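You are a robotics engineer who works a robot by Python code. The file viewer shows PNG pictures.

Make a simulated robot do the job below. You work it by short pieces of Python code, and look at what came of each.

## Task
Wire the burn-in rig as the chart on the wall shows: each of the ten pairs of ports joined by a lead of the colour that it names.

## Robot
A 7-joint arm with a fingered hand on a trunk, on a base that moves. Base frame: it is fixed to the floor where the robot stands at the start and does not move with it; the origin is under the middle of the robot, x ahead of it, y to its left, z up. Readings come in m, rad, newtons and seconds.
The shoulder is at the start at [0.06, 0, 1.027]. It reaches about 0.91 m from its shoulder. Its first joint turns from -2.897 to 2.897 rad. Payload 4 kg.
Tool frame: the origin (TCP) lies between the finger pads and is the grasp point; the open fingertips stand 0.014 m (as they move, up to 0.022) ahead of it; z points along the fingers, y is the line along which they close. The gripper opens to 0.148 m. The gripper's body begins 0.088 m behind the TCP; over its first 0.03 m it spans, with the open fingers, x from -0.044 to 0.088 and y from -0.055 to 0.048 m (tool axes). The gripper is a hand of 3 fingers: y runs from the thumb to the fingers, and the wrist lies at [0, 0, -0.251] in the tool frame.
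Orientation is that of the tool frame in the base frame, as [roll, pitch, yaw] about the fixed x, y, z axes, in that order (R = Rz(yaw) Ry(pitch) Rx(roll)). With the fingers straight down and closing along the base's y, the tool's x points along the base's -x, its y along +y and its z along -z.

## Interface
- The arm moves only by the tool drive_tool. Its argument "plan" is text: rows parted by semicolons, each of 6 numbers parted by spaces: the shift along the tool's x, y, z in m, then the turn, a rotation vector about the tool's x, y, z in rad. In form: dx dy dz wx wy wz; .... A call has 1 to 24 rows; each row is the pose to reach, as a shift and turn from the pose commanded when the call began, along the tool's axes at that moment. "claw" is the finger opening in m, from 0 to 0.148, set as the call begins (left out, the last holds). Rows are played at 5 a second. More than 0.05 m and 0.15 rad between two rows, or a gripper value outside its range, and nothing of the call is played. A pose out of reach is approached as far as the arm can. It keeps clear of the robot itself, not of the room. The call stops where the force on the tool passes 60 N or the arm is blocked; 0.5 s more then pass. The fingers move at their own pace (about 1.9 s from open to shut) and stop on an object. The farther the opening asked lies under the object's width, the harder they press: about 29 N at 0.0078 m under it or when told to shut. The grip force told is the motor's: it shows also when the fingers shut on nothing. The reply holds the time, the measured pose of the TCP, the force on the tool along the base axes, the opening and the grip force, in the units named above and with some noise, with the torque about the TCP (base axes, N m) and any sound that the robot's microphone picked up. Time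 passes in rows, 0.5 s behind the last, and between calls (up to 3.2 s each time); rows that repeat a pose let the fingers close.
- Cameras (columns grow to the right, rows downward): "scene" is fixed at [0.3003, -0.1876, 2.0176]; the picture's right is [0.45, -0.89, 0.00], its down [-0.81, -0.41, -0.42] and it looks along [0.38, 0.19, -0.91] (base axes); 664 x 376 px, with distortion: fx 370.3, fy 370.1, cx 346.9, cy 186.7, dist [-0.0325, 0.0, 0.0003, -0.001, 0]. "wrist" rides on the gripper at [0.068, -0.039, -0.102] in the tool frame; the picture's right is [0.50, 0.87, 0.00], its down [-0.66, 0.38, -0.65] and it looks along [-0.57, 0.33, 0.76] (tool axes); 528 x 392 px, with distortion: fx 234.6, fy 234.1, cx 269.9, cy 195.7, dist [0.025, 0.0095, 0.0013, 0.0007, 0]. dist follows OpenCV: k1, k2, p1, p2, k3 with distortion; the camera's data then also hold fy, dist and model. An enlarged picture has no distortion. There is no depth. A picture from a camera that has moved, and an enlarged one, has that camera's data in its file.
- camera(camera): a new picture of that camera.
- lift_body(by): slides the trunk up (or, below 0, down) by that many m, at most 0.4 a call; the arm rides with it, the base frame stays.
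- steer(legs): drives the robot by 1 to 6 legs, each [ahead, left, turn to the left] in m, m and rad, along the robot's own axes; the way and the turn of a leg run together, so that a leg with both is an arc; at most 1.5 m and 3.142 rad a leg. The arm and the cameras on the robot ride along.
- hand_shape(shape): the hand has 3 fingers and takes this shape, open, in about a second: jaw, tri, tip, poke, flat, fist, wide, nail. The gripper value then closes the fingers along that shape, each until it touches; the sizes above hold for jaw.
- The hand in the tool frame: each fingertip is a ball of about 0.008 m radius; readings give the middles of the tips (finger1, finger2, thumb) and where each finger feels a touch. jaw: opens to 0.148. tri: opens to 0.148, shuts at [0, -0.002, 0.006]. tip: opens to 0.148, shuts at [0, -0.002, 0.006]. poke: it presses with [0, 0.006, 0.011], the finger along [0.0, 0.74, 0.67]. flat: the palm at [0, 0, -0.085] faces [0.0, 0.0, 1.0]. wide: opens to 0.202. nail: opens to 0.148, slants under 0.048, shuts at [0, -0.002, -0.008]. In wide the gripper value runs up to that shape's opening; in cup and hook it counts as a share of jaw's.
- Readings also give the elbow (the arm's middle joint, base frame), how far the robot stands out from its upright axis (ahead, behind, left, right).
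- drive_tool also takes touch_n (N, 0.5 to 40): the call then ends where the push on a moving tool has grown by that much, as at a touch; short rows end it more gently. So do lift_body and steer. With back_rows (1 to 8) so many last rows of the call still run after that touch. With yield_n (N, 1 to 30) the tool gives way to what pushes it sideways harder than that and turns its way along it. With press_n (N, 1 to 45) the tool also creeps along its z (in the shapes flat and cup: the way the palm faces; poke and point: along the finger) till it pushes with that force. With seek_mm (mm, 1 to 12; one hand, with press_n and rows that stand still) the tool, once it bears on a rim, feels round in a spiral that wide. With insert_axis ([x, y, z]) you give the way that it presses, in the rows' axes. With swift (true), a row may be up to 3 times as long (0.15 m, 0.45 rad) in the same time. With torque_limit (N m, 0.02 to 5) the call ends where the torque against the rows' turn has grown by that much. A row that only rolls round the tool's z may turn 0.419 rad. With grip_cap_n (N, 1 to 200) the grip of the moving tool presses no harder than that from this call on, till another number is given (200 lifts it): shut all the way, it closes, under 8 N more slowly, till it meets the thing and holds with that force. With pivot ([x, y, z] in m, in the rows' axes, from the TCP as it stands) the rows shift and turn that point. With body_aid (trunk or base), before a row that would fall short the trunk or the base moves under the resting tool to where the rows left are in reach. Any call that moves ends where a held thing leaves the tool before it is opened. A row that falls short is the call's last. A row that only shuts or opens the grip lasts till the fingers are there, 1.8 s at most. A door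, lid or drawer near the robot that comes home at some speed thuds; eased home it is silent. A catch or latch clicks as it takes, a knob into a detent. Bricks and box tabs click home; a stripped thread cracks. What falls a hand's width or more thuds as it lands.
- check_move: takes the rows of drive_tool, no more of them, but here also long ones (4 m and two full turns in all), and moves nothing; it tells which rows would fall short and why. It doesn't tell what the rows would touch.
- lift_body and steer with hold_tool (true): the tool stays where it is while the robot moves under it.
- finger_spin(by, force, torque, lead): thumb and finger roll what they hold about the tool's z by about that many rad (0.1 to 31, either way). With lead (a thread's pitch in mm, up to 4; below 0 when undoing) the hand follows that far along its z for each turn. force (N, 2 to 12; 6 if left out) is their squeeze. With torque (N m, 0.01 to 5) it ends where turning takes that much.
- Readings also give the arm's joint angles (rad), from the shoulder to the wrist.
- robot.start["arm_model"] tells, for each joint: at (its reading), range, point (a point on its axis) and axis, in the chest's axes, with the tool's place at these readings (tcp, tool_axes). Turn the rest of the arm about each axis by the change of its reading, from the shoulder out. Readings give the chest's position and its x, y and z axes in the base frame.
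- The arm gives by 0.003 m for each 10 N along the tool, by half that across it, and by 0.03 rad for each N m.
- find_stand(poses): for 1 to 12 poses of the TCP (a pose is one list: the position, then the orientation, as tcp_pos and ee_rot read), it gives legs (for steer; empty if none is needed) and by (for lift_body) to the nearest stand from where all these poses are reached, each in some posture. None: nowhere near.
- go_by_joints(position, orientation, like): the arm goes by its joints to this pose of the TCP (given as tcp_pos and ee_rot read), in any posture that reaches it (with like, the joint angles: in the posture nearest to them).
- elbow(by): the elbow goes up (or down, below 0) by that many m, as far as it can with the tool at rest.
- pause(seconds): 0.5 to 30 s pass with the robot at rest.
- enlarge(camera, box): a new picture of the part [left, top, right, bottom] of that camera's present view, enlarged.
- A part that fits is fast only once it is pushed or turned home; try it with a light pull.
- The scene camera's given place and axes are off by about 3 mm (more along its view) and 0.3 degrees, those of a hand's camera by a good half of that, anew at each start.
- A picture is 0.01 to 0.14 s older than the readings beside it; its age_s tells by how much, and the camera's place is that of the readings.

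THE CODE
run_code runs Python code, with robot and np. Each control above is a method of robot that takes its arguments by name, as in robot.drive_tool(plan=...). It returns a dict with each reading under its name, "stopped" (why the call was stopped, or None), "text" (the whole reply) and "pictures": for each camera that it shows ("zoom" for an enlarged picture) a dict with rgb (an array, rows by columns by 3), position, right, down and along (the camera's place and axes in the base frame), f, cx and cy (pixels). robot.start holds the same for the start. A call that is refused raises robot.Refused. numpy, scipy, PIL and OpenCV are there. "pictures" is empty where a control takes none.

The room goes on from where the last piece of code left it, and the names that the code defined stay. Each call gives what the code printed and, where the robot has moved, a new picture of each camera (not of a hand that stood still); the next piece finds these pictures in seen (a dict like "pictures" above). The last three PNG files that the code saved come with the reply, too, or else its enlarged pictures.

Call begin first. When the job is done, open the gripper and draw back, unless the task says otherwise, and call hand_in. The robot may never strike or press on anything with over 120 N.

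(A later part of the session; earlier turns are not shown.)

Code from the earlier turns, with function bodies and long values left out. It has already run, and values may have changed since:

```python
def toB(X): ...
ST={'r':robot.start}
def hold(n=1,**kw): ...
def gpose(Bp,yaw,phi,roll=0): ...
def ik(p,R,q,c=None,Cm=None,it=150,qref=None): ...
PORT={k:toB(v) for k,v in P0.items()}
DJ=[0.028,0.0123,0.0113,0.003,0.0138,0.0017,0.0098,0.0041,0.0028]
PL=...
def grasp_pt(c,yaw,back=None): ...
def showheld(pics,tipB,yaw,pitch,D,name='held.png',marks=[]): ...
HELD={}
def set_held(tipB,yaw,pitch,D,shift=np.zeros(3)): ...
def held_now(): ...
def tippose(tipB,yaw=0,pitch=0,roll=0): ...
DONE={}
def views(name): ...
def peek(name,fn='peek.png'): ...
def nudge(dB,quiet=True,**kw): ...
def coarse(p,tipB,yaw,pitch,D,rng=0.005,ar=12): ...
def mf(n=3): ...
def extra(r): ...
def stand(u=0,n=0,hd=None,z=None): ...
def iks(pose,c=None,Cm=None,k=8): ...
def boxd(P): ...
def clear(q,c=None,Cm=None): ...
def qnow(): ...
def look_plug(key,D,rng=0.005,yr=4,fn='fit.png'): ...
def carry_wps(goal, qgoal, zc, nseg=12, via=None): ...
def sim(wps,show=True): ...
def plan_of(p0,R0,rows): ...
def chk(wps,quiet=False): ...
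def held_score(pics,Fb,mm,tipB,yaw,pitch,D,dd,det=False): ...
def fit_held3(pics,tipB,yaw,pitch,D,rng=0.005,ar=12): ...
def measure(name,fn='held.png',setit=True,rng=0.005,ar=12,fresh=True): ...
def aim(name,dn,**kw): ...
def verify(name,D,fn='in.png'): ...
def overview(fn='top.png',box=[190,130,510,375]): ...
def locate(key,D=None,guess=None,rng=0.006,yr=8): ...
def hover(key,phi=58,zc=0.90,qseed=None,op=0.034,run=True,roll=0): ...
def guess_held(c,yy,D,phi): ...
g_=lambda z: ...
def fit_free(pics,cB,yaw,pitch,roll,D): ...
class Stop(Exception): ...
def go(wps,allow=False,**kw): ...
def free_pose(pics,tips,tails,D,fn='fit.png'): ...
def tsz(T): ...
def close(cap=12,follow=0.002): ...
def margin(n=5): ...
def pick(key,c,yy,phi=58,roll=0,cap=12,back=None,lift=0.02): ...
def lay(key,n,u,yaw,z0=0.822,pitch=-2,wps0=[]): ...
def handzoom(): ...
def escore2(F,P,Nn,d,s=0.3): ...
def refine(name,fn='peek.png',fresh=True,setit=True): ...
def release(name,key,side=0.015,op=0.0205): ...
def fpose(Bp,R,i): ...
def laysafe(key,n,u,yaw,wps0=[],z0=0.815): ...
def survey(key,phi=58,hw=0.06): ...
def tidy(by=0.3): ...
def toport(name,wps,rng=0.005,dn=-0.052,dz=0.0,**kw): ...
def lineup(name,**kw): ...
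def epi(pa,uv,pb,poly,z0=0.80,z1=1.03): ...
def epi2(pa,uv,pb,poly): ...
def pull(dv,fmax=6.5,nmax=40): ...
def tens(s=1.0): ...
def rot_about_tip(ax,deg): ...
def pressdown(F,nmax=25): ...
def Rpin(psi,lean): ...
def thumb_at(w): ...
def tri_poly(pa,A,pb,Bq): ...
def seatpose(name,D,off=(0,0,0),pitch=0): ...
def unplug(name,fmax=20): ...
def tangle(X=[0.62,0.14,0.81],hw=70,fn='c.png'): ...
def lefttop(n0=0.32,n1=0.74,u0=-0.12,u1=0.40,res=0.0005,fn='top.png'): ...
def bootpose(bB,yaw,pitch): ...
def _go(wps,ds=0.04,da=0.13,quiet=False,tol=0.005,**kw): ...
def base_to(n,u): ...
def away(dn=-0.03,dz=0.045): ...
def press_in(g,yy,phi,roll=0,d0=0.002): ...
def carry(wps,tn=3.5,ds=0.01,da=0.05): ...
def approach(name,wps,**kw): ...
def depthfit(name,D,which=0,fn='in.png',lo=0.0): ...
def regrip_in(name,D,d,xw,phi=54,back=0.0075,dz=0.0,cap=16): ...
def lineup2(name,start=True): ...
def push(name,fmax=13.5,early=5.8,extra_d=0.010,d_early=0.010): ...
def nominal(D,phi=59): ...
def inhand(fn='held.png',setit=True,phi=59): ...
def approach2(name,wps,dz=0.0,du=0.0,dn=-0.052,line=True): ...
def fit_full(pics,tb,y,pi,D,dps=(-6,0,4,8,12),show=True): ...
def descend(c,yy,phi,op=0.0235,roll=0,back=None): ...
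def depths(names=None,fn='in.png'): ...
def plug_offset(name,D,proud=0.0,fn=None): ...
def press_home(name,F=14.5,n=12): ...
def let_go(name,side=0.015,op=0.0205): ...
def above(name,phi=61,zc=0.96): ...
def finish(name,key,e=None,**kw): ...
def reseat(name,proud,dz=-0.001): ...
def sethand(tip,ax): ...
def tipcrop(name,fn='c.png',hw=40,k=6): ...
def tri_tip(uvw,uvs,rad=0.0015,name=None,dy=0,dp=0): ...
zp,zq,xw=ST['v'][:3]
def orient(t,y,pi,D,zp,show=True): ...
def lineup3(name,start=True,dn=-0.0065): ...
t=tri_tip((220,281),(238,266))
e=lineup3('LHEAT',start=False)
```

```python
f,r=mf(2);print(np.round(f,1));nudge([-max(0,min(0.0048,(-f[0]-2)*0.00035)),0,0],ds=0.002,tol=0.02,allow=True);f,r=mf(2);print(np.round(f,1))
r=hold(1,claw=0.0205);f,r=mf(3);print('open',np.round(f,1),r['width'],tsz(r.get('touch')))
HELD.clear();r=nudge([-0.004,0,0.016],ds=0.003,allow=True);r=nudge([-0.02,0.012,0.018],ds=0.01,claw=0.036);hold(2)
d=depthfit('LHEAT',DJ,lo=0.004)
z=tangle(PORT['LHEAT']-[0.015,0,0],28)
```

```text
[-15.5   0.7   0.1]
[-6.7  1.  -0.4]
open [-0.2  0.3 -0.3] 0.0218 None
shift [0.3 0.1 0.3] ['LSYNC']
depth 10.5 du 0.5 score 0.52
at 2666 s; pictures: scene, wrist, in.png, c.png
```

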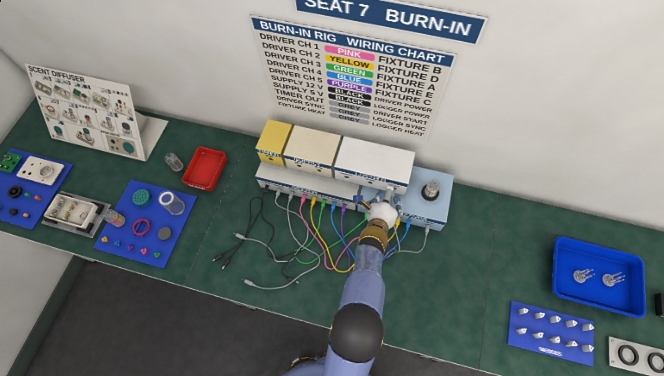

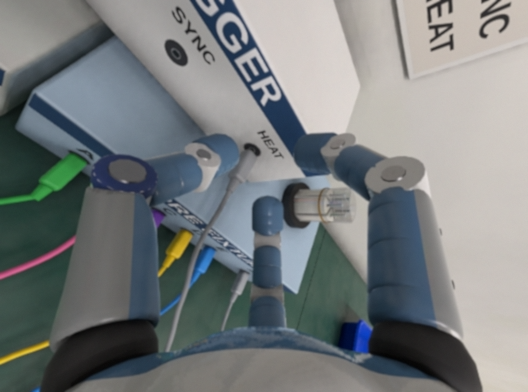

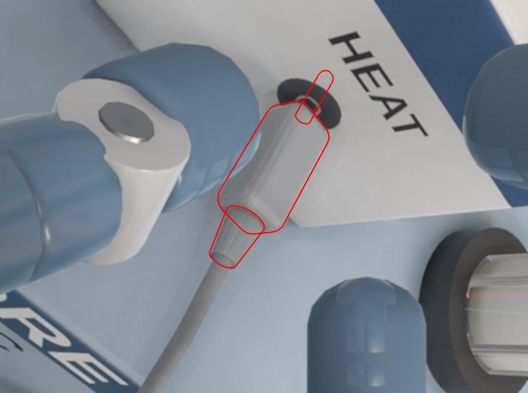

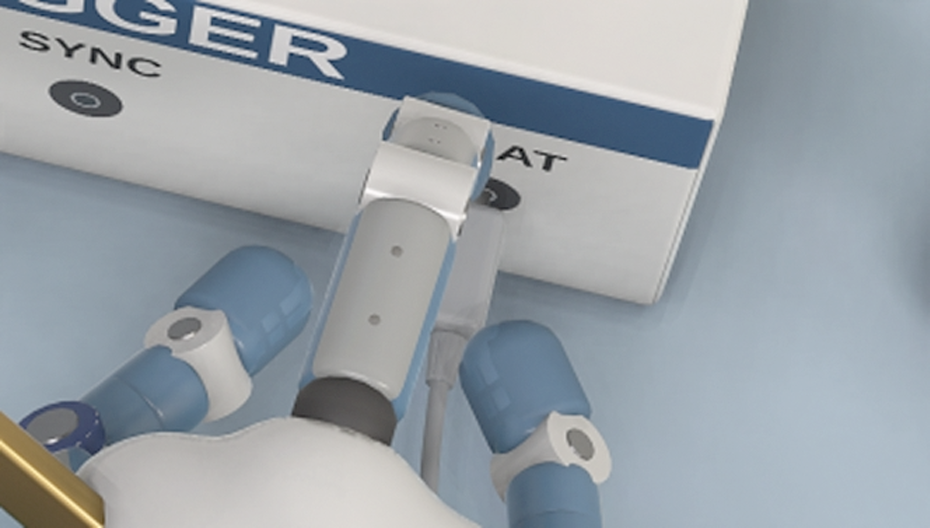

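```python
xw,s_=plug_offset('LHEAT',DJ,0.0035,'fit.png');print(xw)
xw=np.array([0.0003,0.0001-0.0005,0.0003]) if s_<0.5 else xw
m=regrip_in('LHEAT',DJ,0.0103,xw,phi=61,back=0.0090,dz=-0.001,cap=17);peek('LHEAT')
```

```text
plug seen at offset [-0.4  0.3] score 0.50
[ 0.0004 -0.0003 -0.    ]
down None [0.3 0.  0.2] None [[-0.0167, 0.0004, 0.0263], [-0.0284, -0.0153, 0.0004], [-0.0281, 0.0172, -0.0001]]
closed: w 0.0106 ff 17.4 F [ 2.6 -0.2  1.4] tips [[3.9, 0.1, 2.8], [-6.5, 12.9, 4.5], [-5.4, -9.0, 4.0]] touch [[0.2, 2.5, 9.9], [-7.7, 7.7, 5.4], [-6.0, -3.4, 4.2]]
held: tip(t,s,z) [10.5029 -0.     37.4588] ax [ 0.4848 -0.      0.8746] phi 61.0
margin 2.7 mm top ahead 7.8 touch [[-0.2, 1.2, 10.0], [-7.3, 7.6, 5.0], [-5.4, -3.7, 3.9]] top tip [3.9 0.1 2.8] w 0.0105 ff 16.7
wrist shift [0. 0. 0.] [] scene shift [-0.46  0.04 -0.14] ['LHEAT', 'LSYNC']
tip-port mm [9.93 0.35 0.  ] yaw -0.0 pitch 0.0
at 2676 s; pictures: scene, wrist, fit.png, peek.png
```

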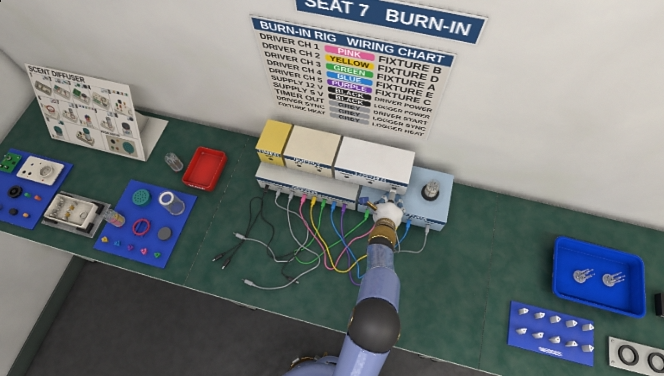

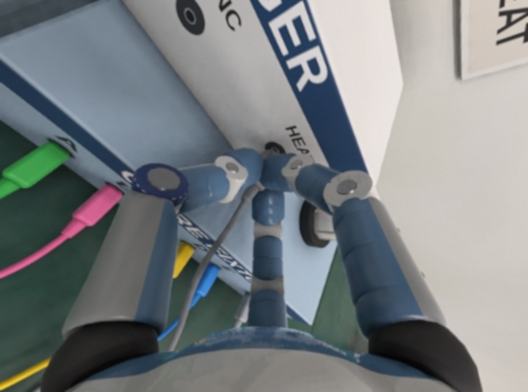

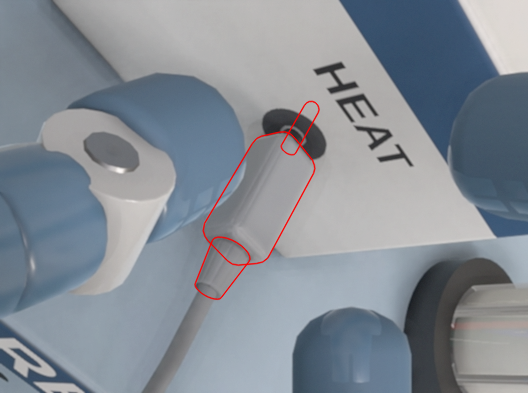

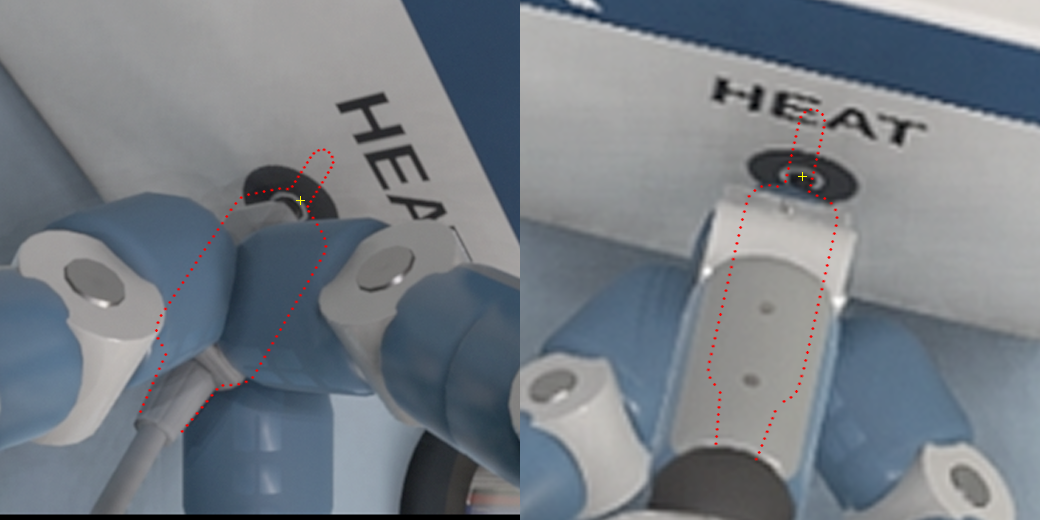

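```python
snap,f=push('LHEAT',fmax=14.5,d_early=0.0)
if snap: DONE['LHEAT']='g3a';press_home('LHEAT',13.5,6);let_go('LHEAT')
else: peek('LHEAT')
```

```text
11.4:1.8/0.1/2.8(18) 12.9:4.8/0.7/3.2(17) 14.4:6.7/0.8/3.5(16) 15.9:8.8/0.0/4.3(17) 17.4:10.8/0.7/4.4(17) 18.9:9.0/0.9/3.6(17)
SNAP ff 17.1 [[-0.7, -0.9, 10.5], [-6.6, 7.4, 5.3], [-5.3, -4.6, 4.1]]
9.3/0.6/3.6 9.5/1.2/4.0 11.7/1.5/4.2 14.3/1.1/5.6 [[-0.3, -1.1, 12.3], [-7.1, 7.3, 3.8], [-4.6, -4.6, 4.0]]
open [-0.4  0.2  0.1] 0.02 None
at 2694 s; pictures: scene, wrist, in.png
```

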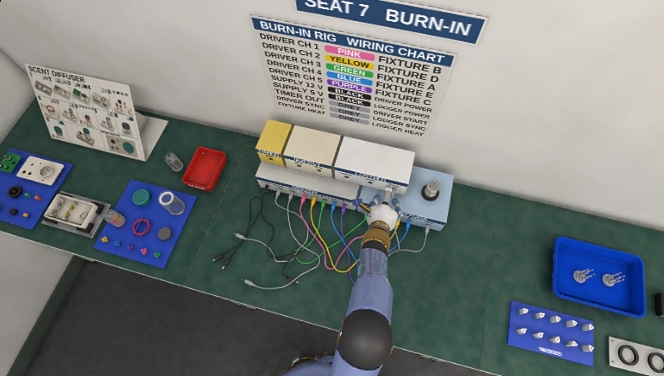

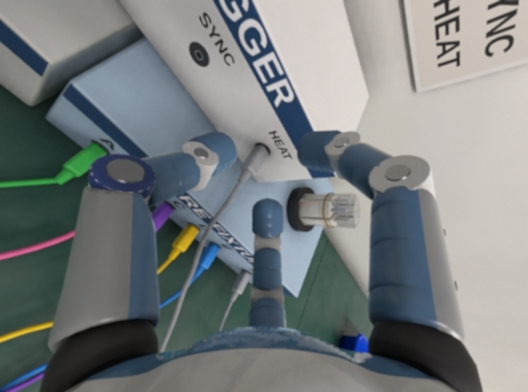

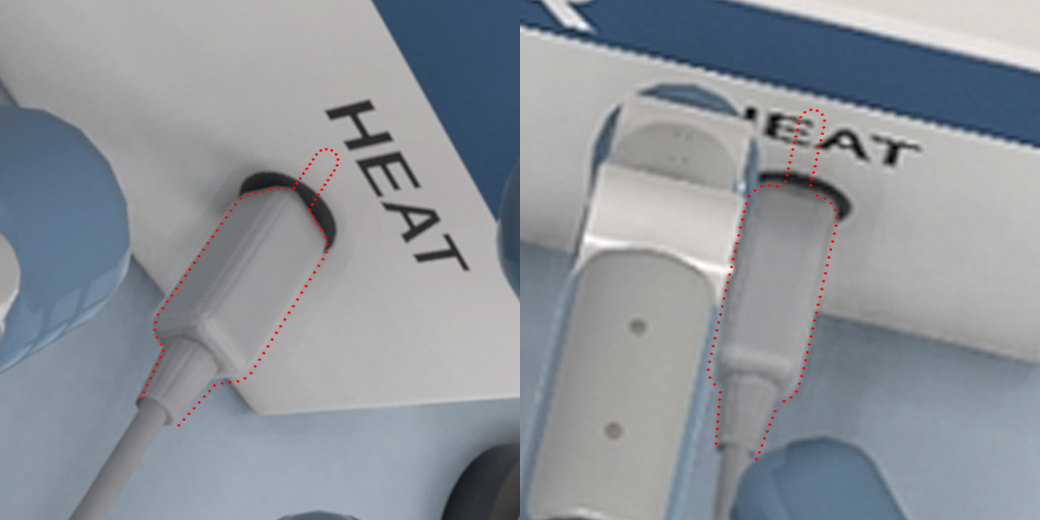

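```python
away(-0.04,0.03);r=nudge([-0.05,0.0,0.03],ds=0.02)
z,c,yy,sc=locate('g2b',guess=(0.387,0.128,78),rng=0.012,yr=12)
ok=hover('g2b',56,1.02,run=False)
depths(['LHEAT','FHEAT','E','START','DSYNC']);overview()
```

```text
scene g2b [0.3854 0.1255 0.8062] 80.4 0.87
q goal [-0.53  0.73  0.15  2.26 -1.05 -0.81  1.15] 1.7382434395669855e-07 {'wrist': 0.099, 'fore': 0.099, 'palm': 0.031, 'cam': 0.089}
every row is in reach
least clearance 0.051
LHEAT   g3a  proud -0.6 mm, side 0.1, score 0.57
FHEAT   g3b  proud 0.4 mm, side 0.4, score 0.89
E       bl1  proud 0.5 mm, side 0.5, score 1.00
START   g1b  proud 0.8 mm, side 0.1, score 0.84
DSYNC   g2a  proud 0.6 mm, side -0.7, score 0.86
at 2698 s; pictures: scene, wrist, in.png, top.png
```

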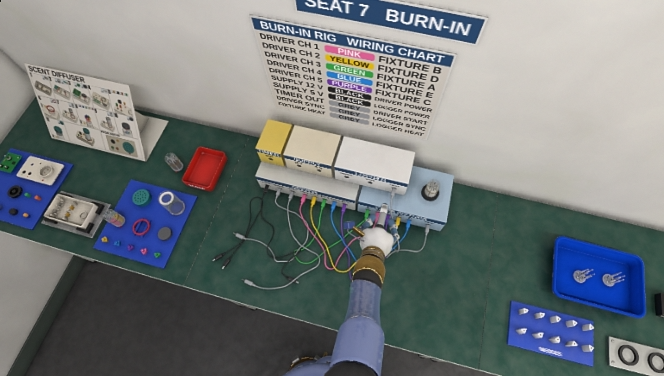

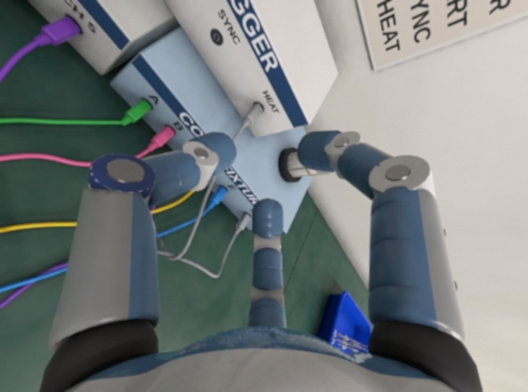

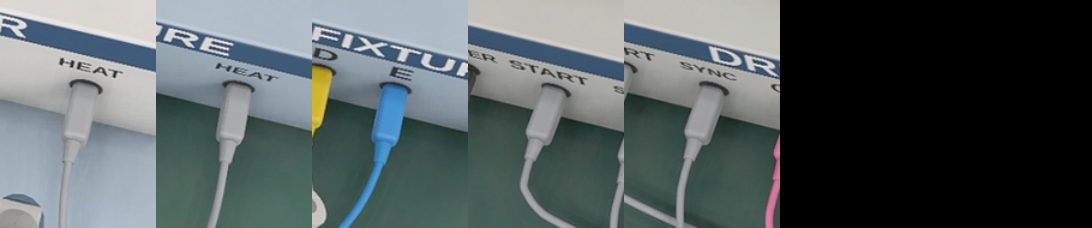

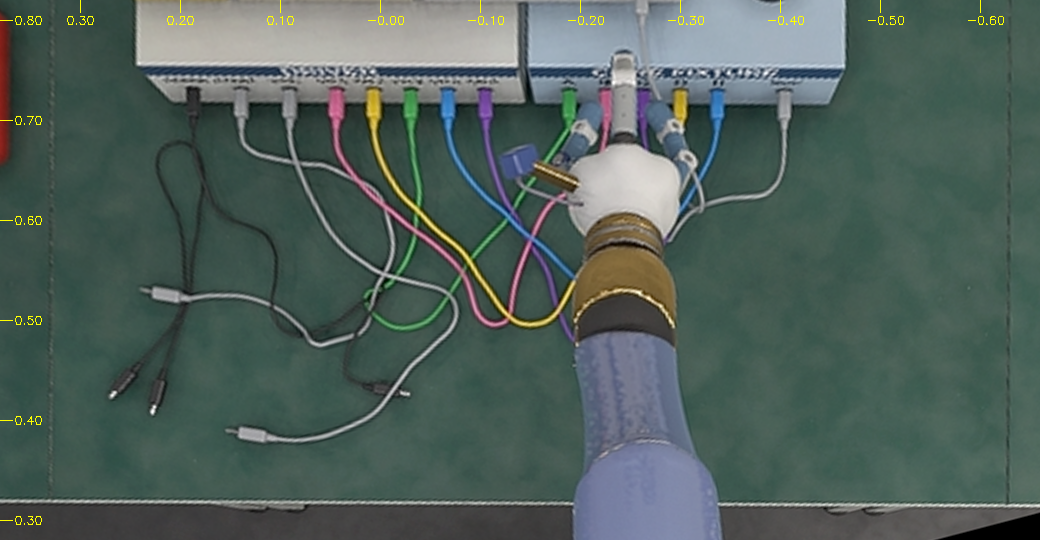

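```python
z=tangle([0.54,0.06,0.805],62)
ok=hover('g2b',56,1.0)
if ok:
    tidy();hold(2);c,yy,sc=look_plug('g2b',DJ)
```

```text
q goal [-0.53  0.73  0.15  2.26 -1.05 -0.81  1.15] 1.7382434395669855e-07 {'wrist': 0.099, 'fore': 0.099, 'palm': 0.031, 'cam': 0.089}
every row is in reach
least clearance 0.051
t=2703 B [0.3664 0.1162 0.8403] F [ 0.2 -0.9  0.3] w 0.0336 ff 0.1 stop: None
[-0.26  0.91  0.44  2.27 -0.91 -0.68  0.8 ]
elbow [ 0.307 -0.146  1.302] [-0.51  0.85  0.18  2.27 -0.95 -0.85  0.98] None ['out of reach, approached as far as the arm can: row 1'] tcp-cmd [-2.9 -0.5 -0.5]
plug g2b [0.3886 0.1244 0.8062] 79.8 score 0.86 vs map [ 3.2 -1.1] -0.5
at 2705 s; pictures: scene, wrist, c.png, fit.png
```

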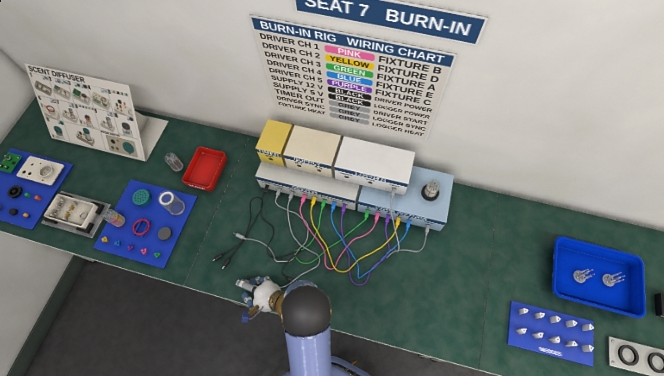

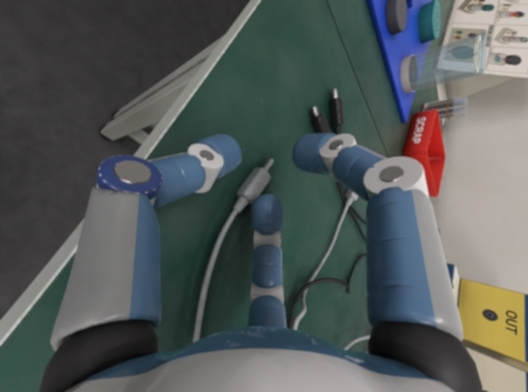

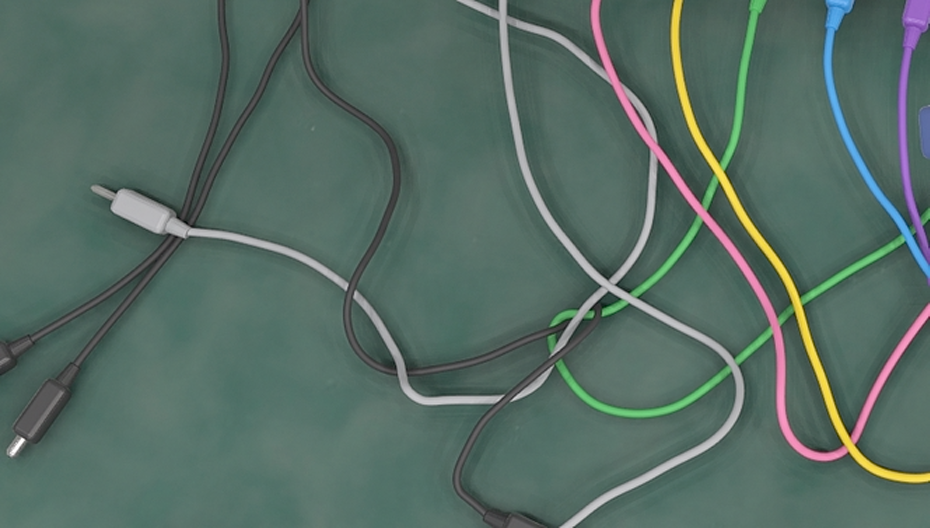

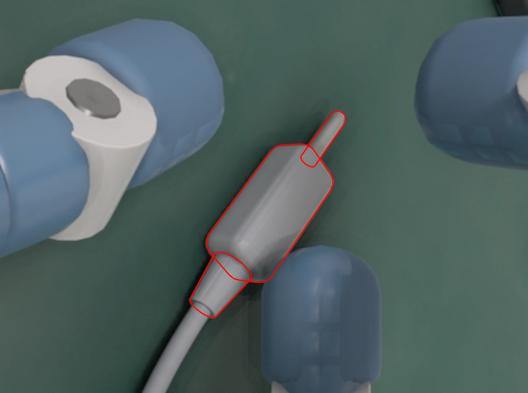

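```python
m=pick('g2b',c,yy,56,lift=0.012,cap=13,back=0.007);res=inhand()
```

```text
down at pinch z 0.8065 F [-1.8 -0.6  7. ] w 0.0212 touch [None, [-16.3, 18.5, 10.1], [-13.1, -14.4, 15.2]] tips z [0.8309 0.8079 0.8086]
closed: w 0.0095 ff 12.6 F [-0.1  1.2  4.3] tips [[4.3, -0.5, 3.7], [-4.4, 12.1, 5.0], [-7.4, -11.3, 4.6]] touch [[1.4, -0.4, 12.1], [-5.0, 6.6, 4.7], [-6.1, -6.3, 5.8]]
margin 3.0 mm top ahead 4.3 touch [[-1.3, 0.8, 7.6], [-6.1, 5.6, 4.9], [-5.7, -5.9, 5.1]] top tip [ 3.7 -0.5  4.4] w 0.0106 ff 9.5
inhand [0.3857 0.1484 0.8182] yaw 83.9 pitch -6.3 score 3.76
held: tip(t,s,z) [ 9.5258 -7.0847 29.9544] ax [ 0.4631 -0.0701  0.8835] phi 62.3
tips above plug axis [ 7.2 -2.3 -3.2] behind the pin tip [-26.  -30.2 -29.9]
at 2722 s; pictures: scene, wrist, held.png
```

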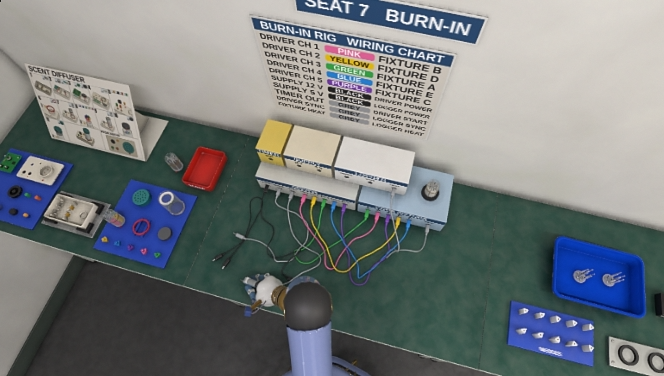

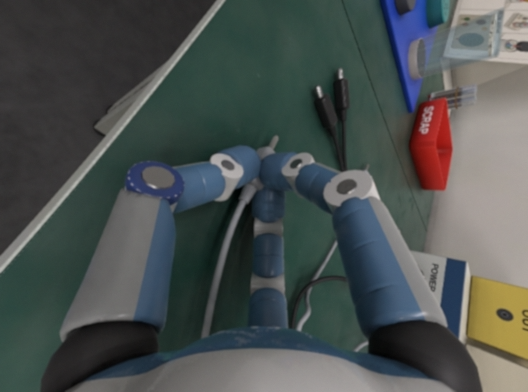

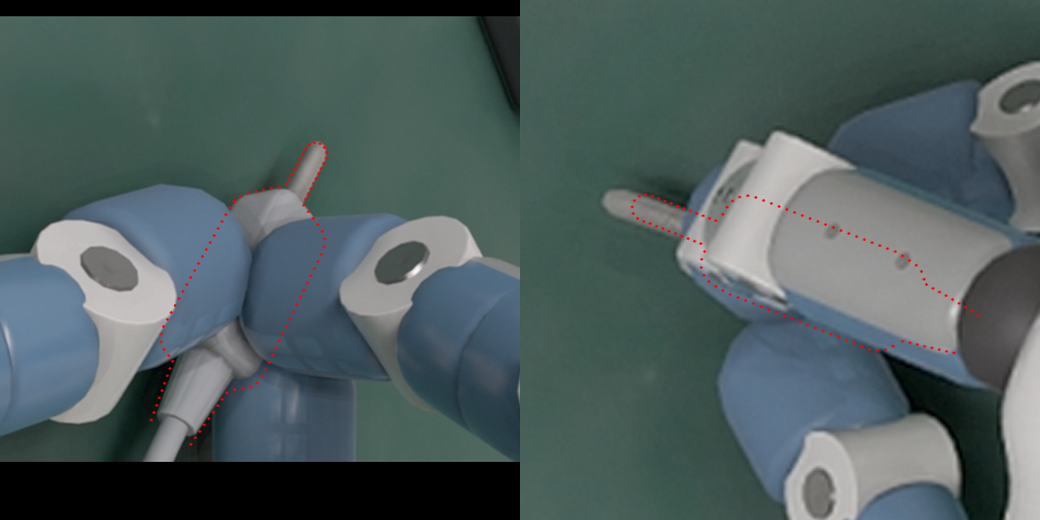

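```python
sethand([6.0,-1.5,38.5],[0.48,-0.05,0.876])
wps=[tippose([0.39,0.155,0.87],80,-3),tippose([0.47,0.12,0.96],58,0),tippose([0.57,0.03,1.0],28,0),tippose([0.63,-0.08,1.0],5,0),tippose([0.66,-0.16,0.965],0,0),tippose(PORT['LSYNC']+[-0.06,0,0.008])]
r=carry(wps,tn=3,ds=0.012);tidy();r=go(tippose(PORT['LSYNC']+[-0.02,0,0]),ds=0.006,touch_n=3);m=margin(2)
zp,zq,xw=views('LSYNC');r=go(aim('LSYNC',-0.0085),ds=0.003,touch_n=3,quiet=True);tipcrop('LSYNC');overview()
```

```text
every row is in reach
t=2746 B [ 0.6776 -0.1786  0.9471] F [-0.5  0.3  0.5] w 0.0109 ff 9.0 stop: None
elbow [ 0.281 -0.179  1.342] [-0.46  0.69 -0.1   2.    0.27 -0.61  0.98] None ['out of reach, approached as far as the arm can: row 1'] tcp-cmd [-3.3  1.   0.6]
t=2748 B [ 0.7185 -0.1795  0.9399] F [-0.7  0.5 -1.2] w 0.0109 ff 9.1 stop: None
margin 2.2 mm top ahead 2.4 touch [[-2.4, -0.1, 5.8], [-5.9, 5.8, 5.0], [-5.1, -5.9, 4.5]] top tip [3.9 0.  4.7] w 0.0109 ff 8.8
wrist shift [0.29 0.29 0.16] ['LSYNC'] scene shift [0.04 0.12 0.46] ['LSYNC', 'LPOWER']
wrist shift [0.32 0.4  0.07] ['LSYNC'] scene shift [0.07 0.11 0.48] ['LSYNC', 'LPOWER']
[243 245] [328 102] px/mm 26.151327331668334
[245 243] [267 161] px/mm 11.05102575297135
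tip-port [-8.47  0.11 -0.08] 1.0371152738152883e-15 -8.874239733799223e-16
at 2752 s; pictures: scene, wrist, c.png, peek.png, top.png
```

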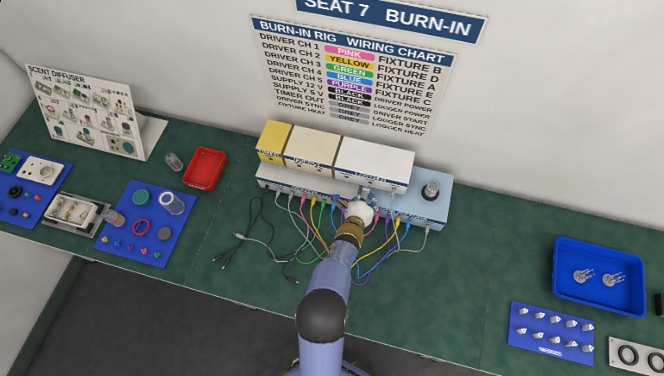

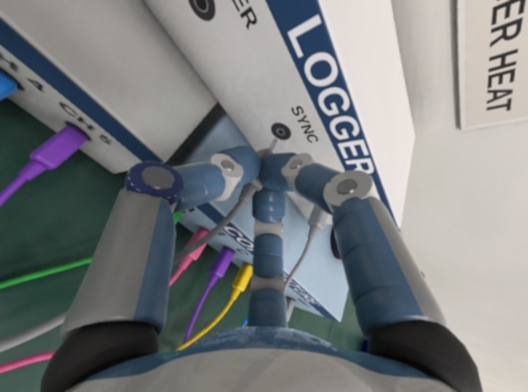

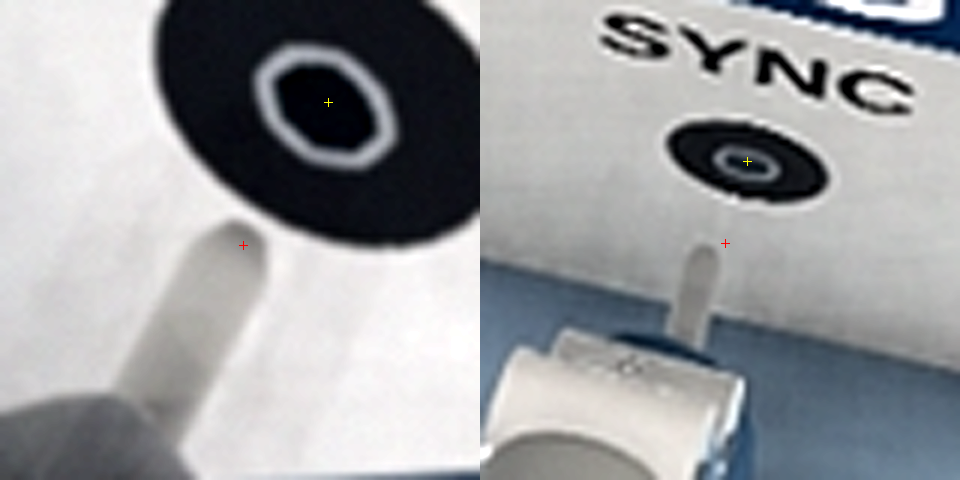

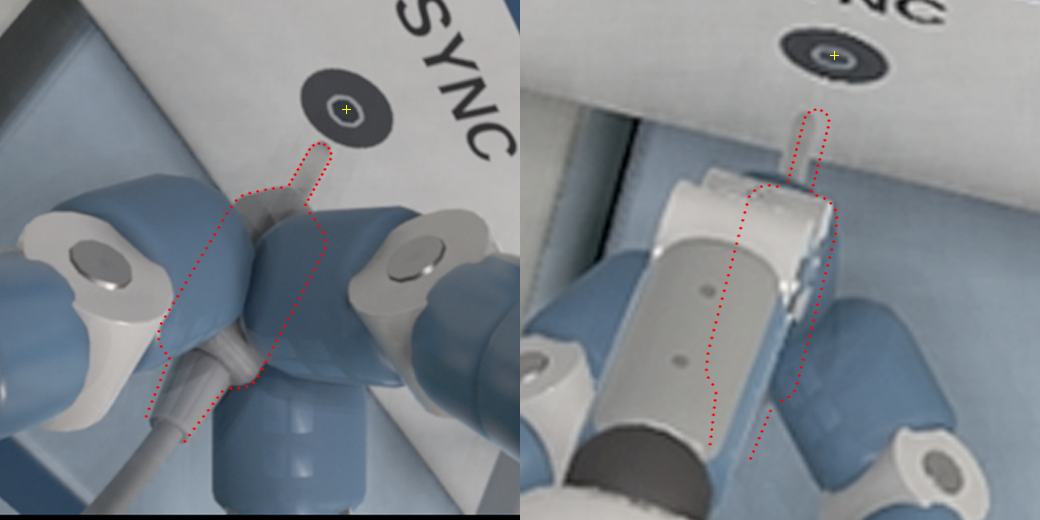

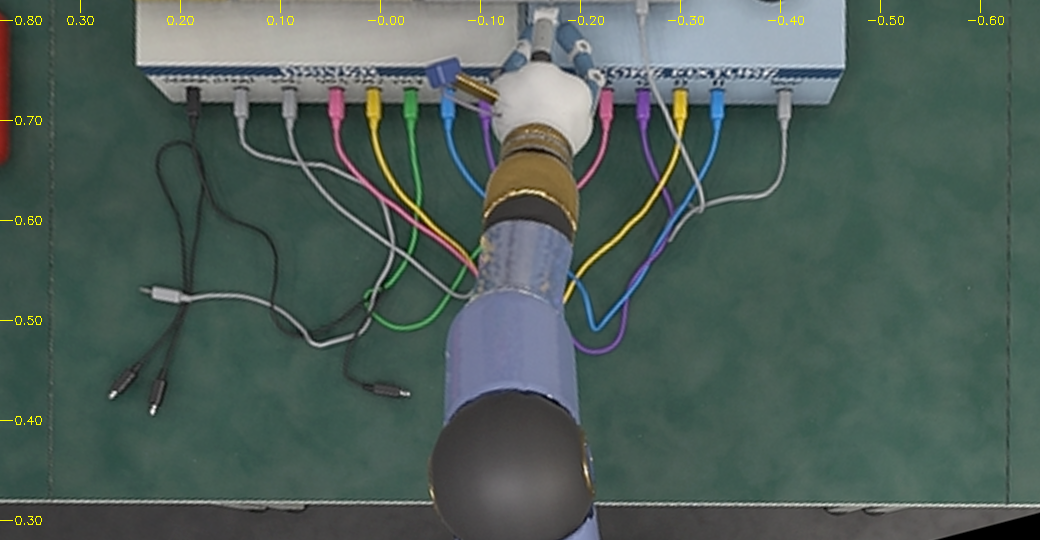

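```python
t=tri_tip((230,257),(223,259));zp,zq,xw=ST['v'][:3]
s_,y2,p2=orient(t,0,0,DJ,zp);showheld([zp,zq],t,y2,p2,DJ,'held.png',[PORT['LSYNC']])
```

```text
resid mm [-0.01  0.03 -0.01 -0.03] change [-1.31  1.47  1.66]
held: tip(t,s,z) [ 6.7951 -2.9056 36.4937] ax [ 0.4799 -0.05    0.8759] phi 61.3
p-8:y-5.0(1.51) p-6:y-3.5(1.69) p-4:y-2.0(1.80) p-2:y-0.5(1.88) p0:y1.0(1.62) p2:y2.5(1.46) p4:y4.5(1.30) p6:y6.0(1.24) p8:y7.5(1.23)
at 2752 s; pictures: held.png
```

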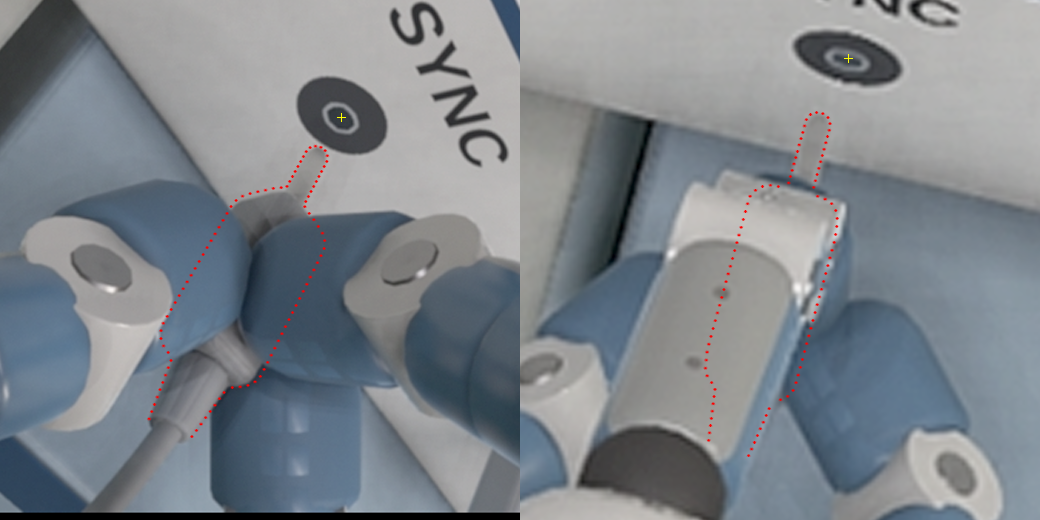

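```python
set_held(t,-0.5,-2.0,DJ,xw);e=lineup3('LSYNC',dn=-0.0075)
```

```text
held: tip(t,s,z) [ 6.7951 -2.9056 36.4937] ax [ 0.4492 -0.0413  0.8925] phi 63.3
wrist shift [0.82 1.   0.26] ['LSYNC'] scene shift [-0.    0.18  0.45] ['LSYNC', 'LPOWER']
tip-port [-7.    0.6   0.19]
wrist shift [0.58 0.43 0.4 ] ['LSYNC'] scene shift [-0.    0.19  0.44] ['LSYNC', 'LPOWER']
tip-port [-7.24 -0.39  0.19]
wrist shift [0.5  0.4  0.33] ['LSYNC'] scene shift [-0.    0.19  0.45] ['LSYNC', 'LPOWER']
tip-port [-7.32 -0.15 -0.02]
wrist shift [0.52 0.41 0.35] ['LSYNC'] scene shift [0.   0.19 0.44] ['LSYNC', 'LPOWER']
[245 248] [310 121] px/mm 26.56895146368295
[244 244] [261 174] px/mm 10.928885388909213
tip-port [-7.29 -0.13  0.  ] -5.531620669164697e-16 -4.826553076711811e-16
at 2758 s; pictures: scene, wrist, c.png, peek.png
```

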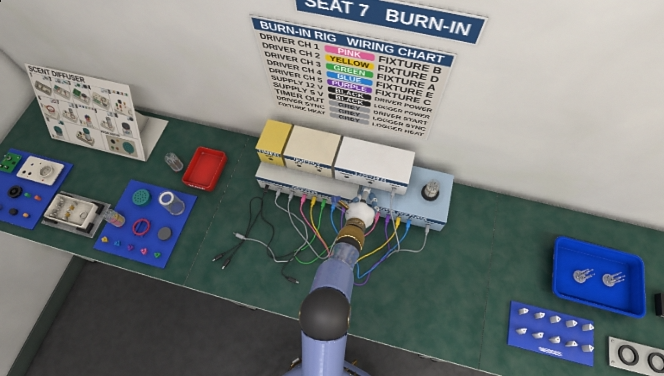

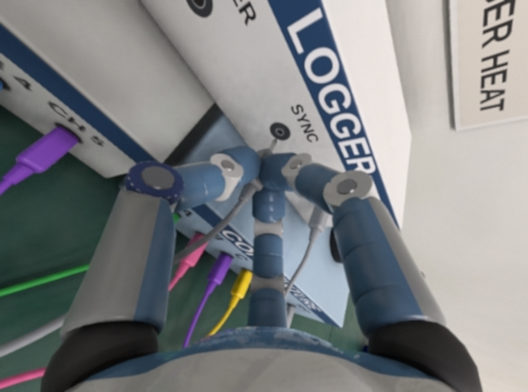

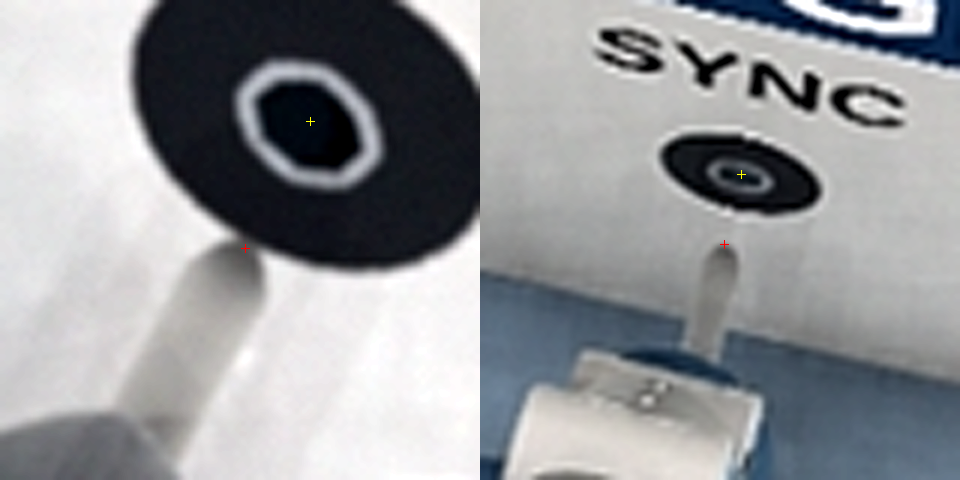

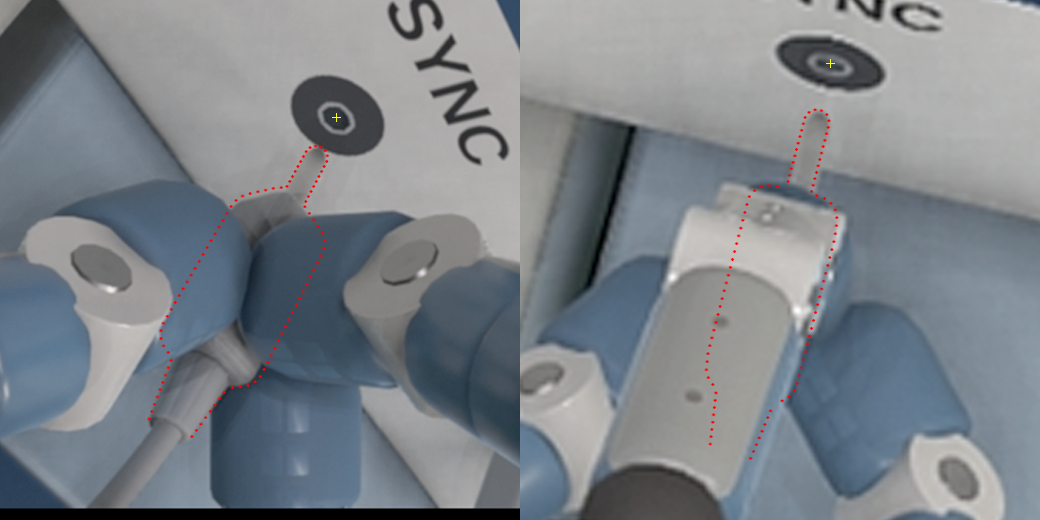

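```python
hold(1,grip_cap_n=16);ok=finish('LSYNC','g2b',e)
```

```text
>> ['heard: snap']
0.5:0.1/-0.1/-0.1(11) 2.0:0.0/0.1/0.0(11) 3.5:1.4/0.2/-0.0(11) 5.0:2.0/0.2/0.5(16) 6.5:3.4/0.6/1.5(17) 8.0:4.6/0.2/0.8(16) 9.5:3.2/-0.3/0.5(16) 11.0:4.9/0.4/1.1(16) 12.5:6.8/0.4/1.1(16) 14.0:9.2/-0.1/1.6(16) 15.5:10.0/0.0/2.5(16) 17.0:12.1/0.2/2.3(16) 18.5:9.1/0.5/1.3(16)
SNAP ff 16.3 [[-1.9, 0.9, 8.3], [-5.8, 5.3, 3.6], [-6.3, -6.7, 4.3]]
8.9/0.3/1.5 11.1/1.1/1.9 13.1/1.0/1.8 14.9/-0.0/1.8 [[-2.3, 0.0, 7.8], [-6.3, 5.6, 4.5], [-6.3, -6.1, 4.2]]
open [-0.1 -0.1  0.2] 0.0209 None
at 2785 s; pictures: scene, wrist, in.png
```

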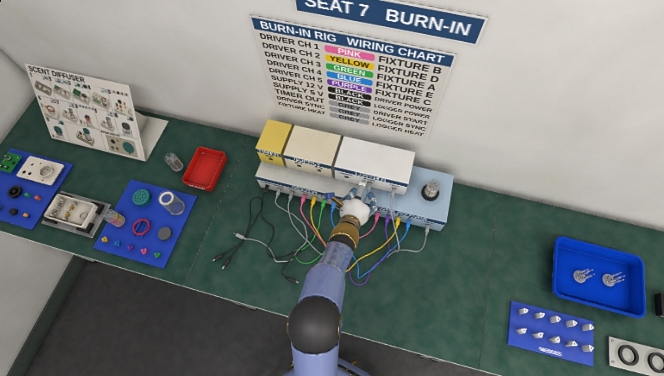

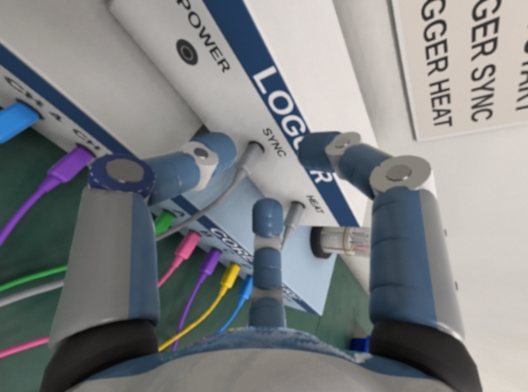

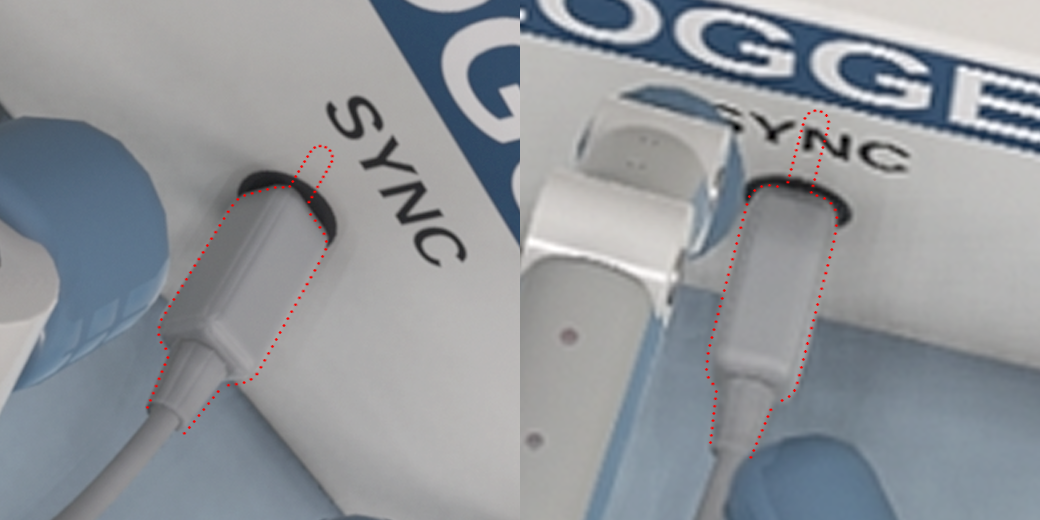

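```python
away(-0.04,0.03);r=nudge([-0.05,-0.05,0.05],ds=0.02)
overview(); z=tangle([0.55,0.10,0.805],62); lefttop()
```

```text
at 2789 s; pictures: scene, wrist, c.png, top.png
```

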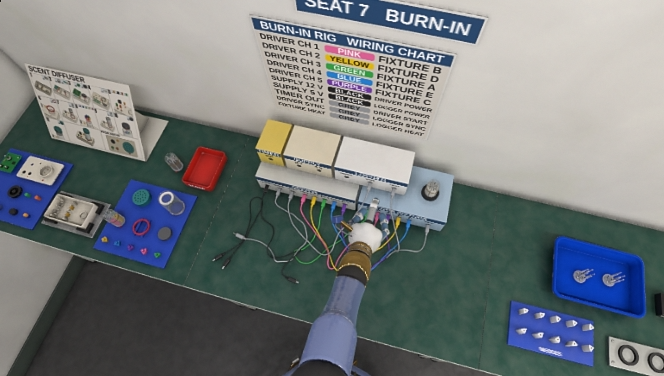

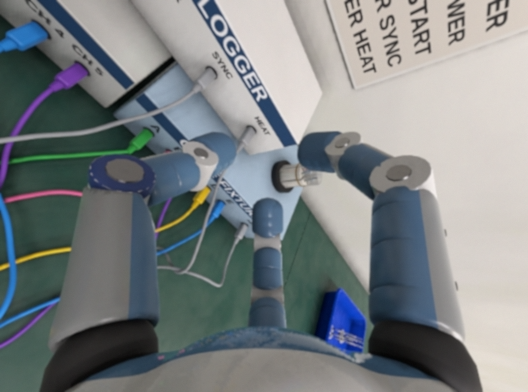

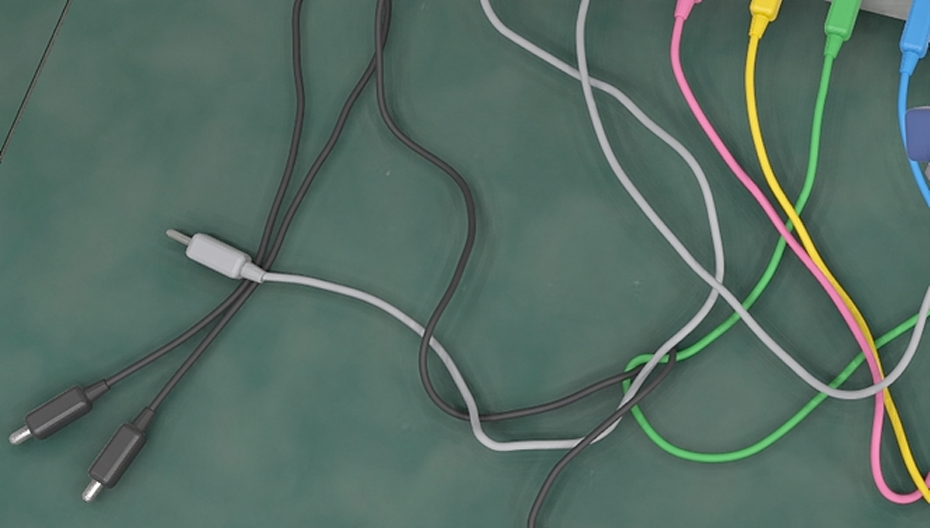

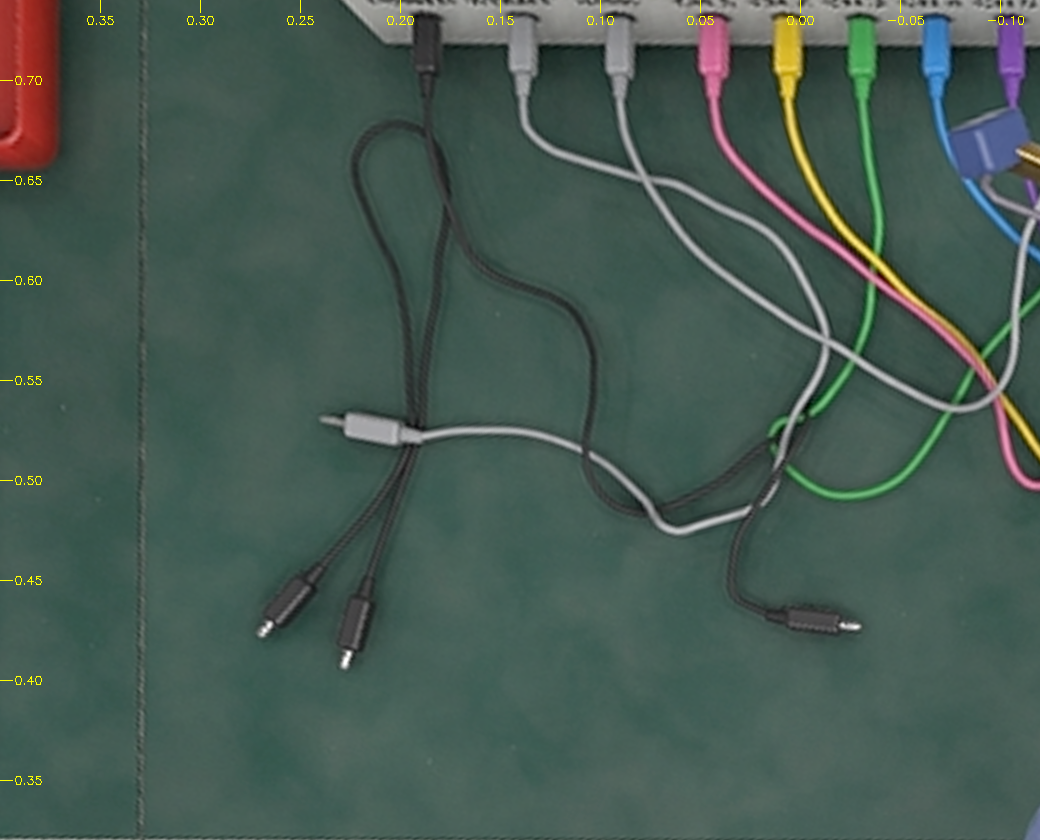

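```python
for k,g in (('g1a',(0.526,0.215,82)),('k2b',(0.431,-0.007,-97)),('k1a',(0.44,0.255,138)),('k1b',(0.428,0.223,168))):
    locate(k,guess=g,rng=0.008,yr=10)
q=qnow()
for k,phi in (('g1a',54),('k1a',54),('k1b',54),('k2b',56)):
    n,u,y=PL[k];g=grasp_pt([n,u,0.8095],y)
    qq=q.copy()
    for s in np.linspace(0.1,1,10):
        qq,e_=ik(*gpose(np.array([0.62,-0.15,0.97])*(1-s)+(g+[0,0,0.1])*s,y*s,phi),qq)
    qq,e_=ik(*gpose(g,y,phi),qq);print(k,np.round(qq,2),round(e_,4),clear(qq))
for nm in ('OUT','12V','5V','LPOWER'):
    qq,e_=ik(*gpose(PORT[nm]-[0.024,0,0],0,62),q);print(nm,np.round(qq,2),round(e_,4),clear(qq))
```

```text
scene g1a [0.5249 0.211  0.8062] 79.5 0.87
scene k2b [ 0.4295 -0.0075  0.8062] -96.6 0.57
scene k1a [0.4388 0.2535 0.8062] 137.9 0.6
scene k1b [0.4278 0.2204 0.8062] 163.5 0.58
g1a [-0.69  1.08  0.02  1.56 -1.33 -0.69  1.66] 0.0 {'wrist': 0.106, 'fore': 0.106, 'palm': 0.034, 'cam': 0.09}
k1a [-0.82  1.66 -0.31  0.26 -1.94 -1.61  2.16] 0.0 {'wrist': 0.088, 'fore': 0.088, 'palm': 0.034, 'cam': 0.09}
k1b [-0.81  1.73 -0.4   0.07 -2.   -1.93  1.98] 0.0466 {'wrist': 0.102, 'fore': 0.102, 'palm': 0.047, 'cam': 0.101}
k2b [-0.87  1.36  0.35  0.97  2.34 -1.79  0.72] 0.0 {'wrist': 0.099, 'fore': 0.099, 'palm': 0.031, 'cam': 0.088}
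OUT [-0.85  1.25  0.12  0.83  1.6  -0.65 -0.31] 0.0 {'wrist': 0.188, 'fore': 0.188, 'palm': 0.067, 'cam': 0.088}
12V [-0.79  1.04 -0.04  1.28  1.24 -0.49  0.16] 0.0 {'wrist': 0.19, 'fore': 0.19, 'palm': 0.068, 'cam': 0.084}
5V [-0.69  0.95 -0.05  1.47  0.92 -0.47  0.45] 0.0 {'wrist': 0.191, 'fore': 0.191, 'palm': 0.07, 'cam': 0.086}
LPOWER [-0.51  0.88 -0.04  1.63  0.51 -0.48  0.75] 0.0 {'wrist': 0.191, 'fore': 0.191, 'palm': 0.069, 'cam': 0.086}
at 2789 s; pictures: 4106_zoom.png, 4107_zoom.png, 4108_zoom.png
```

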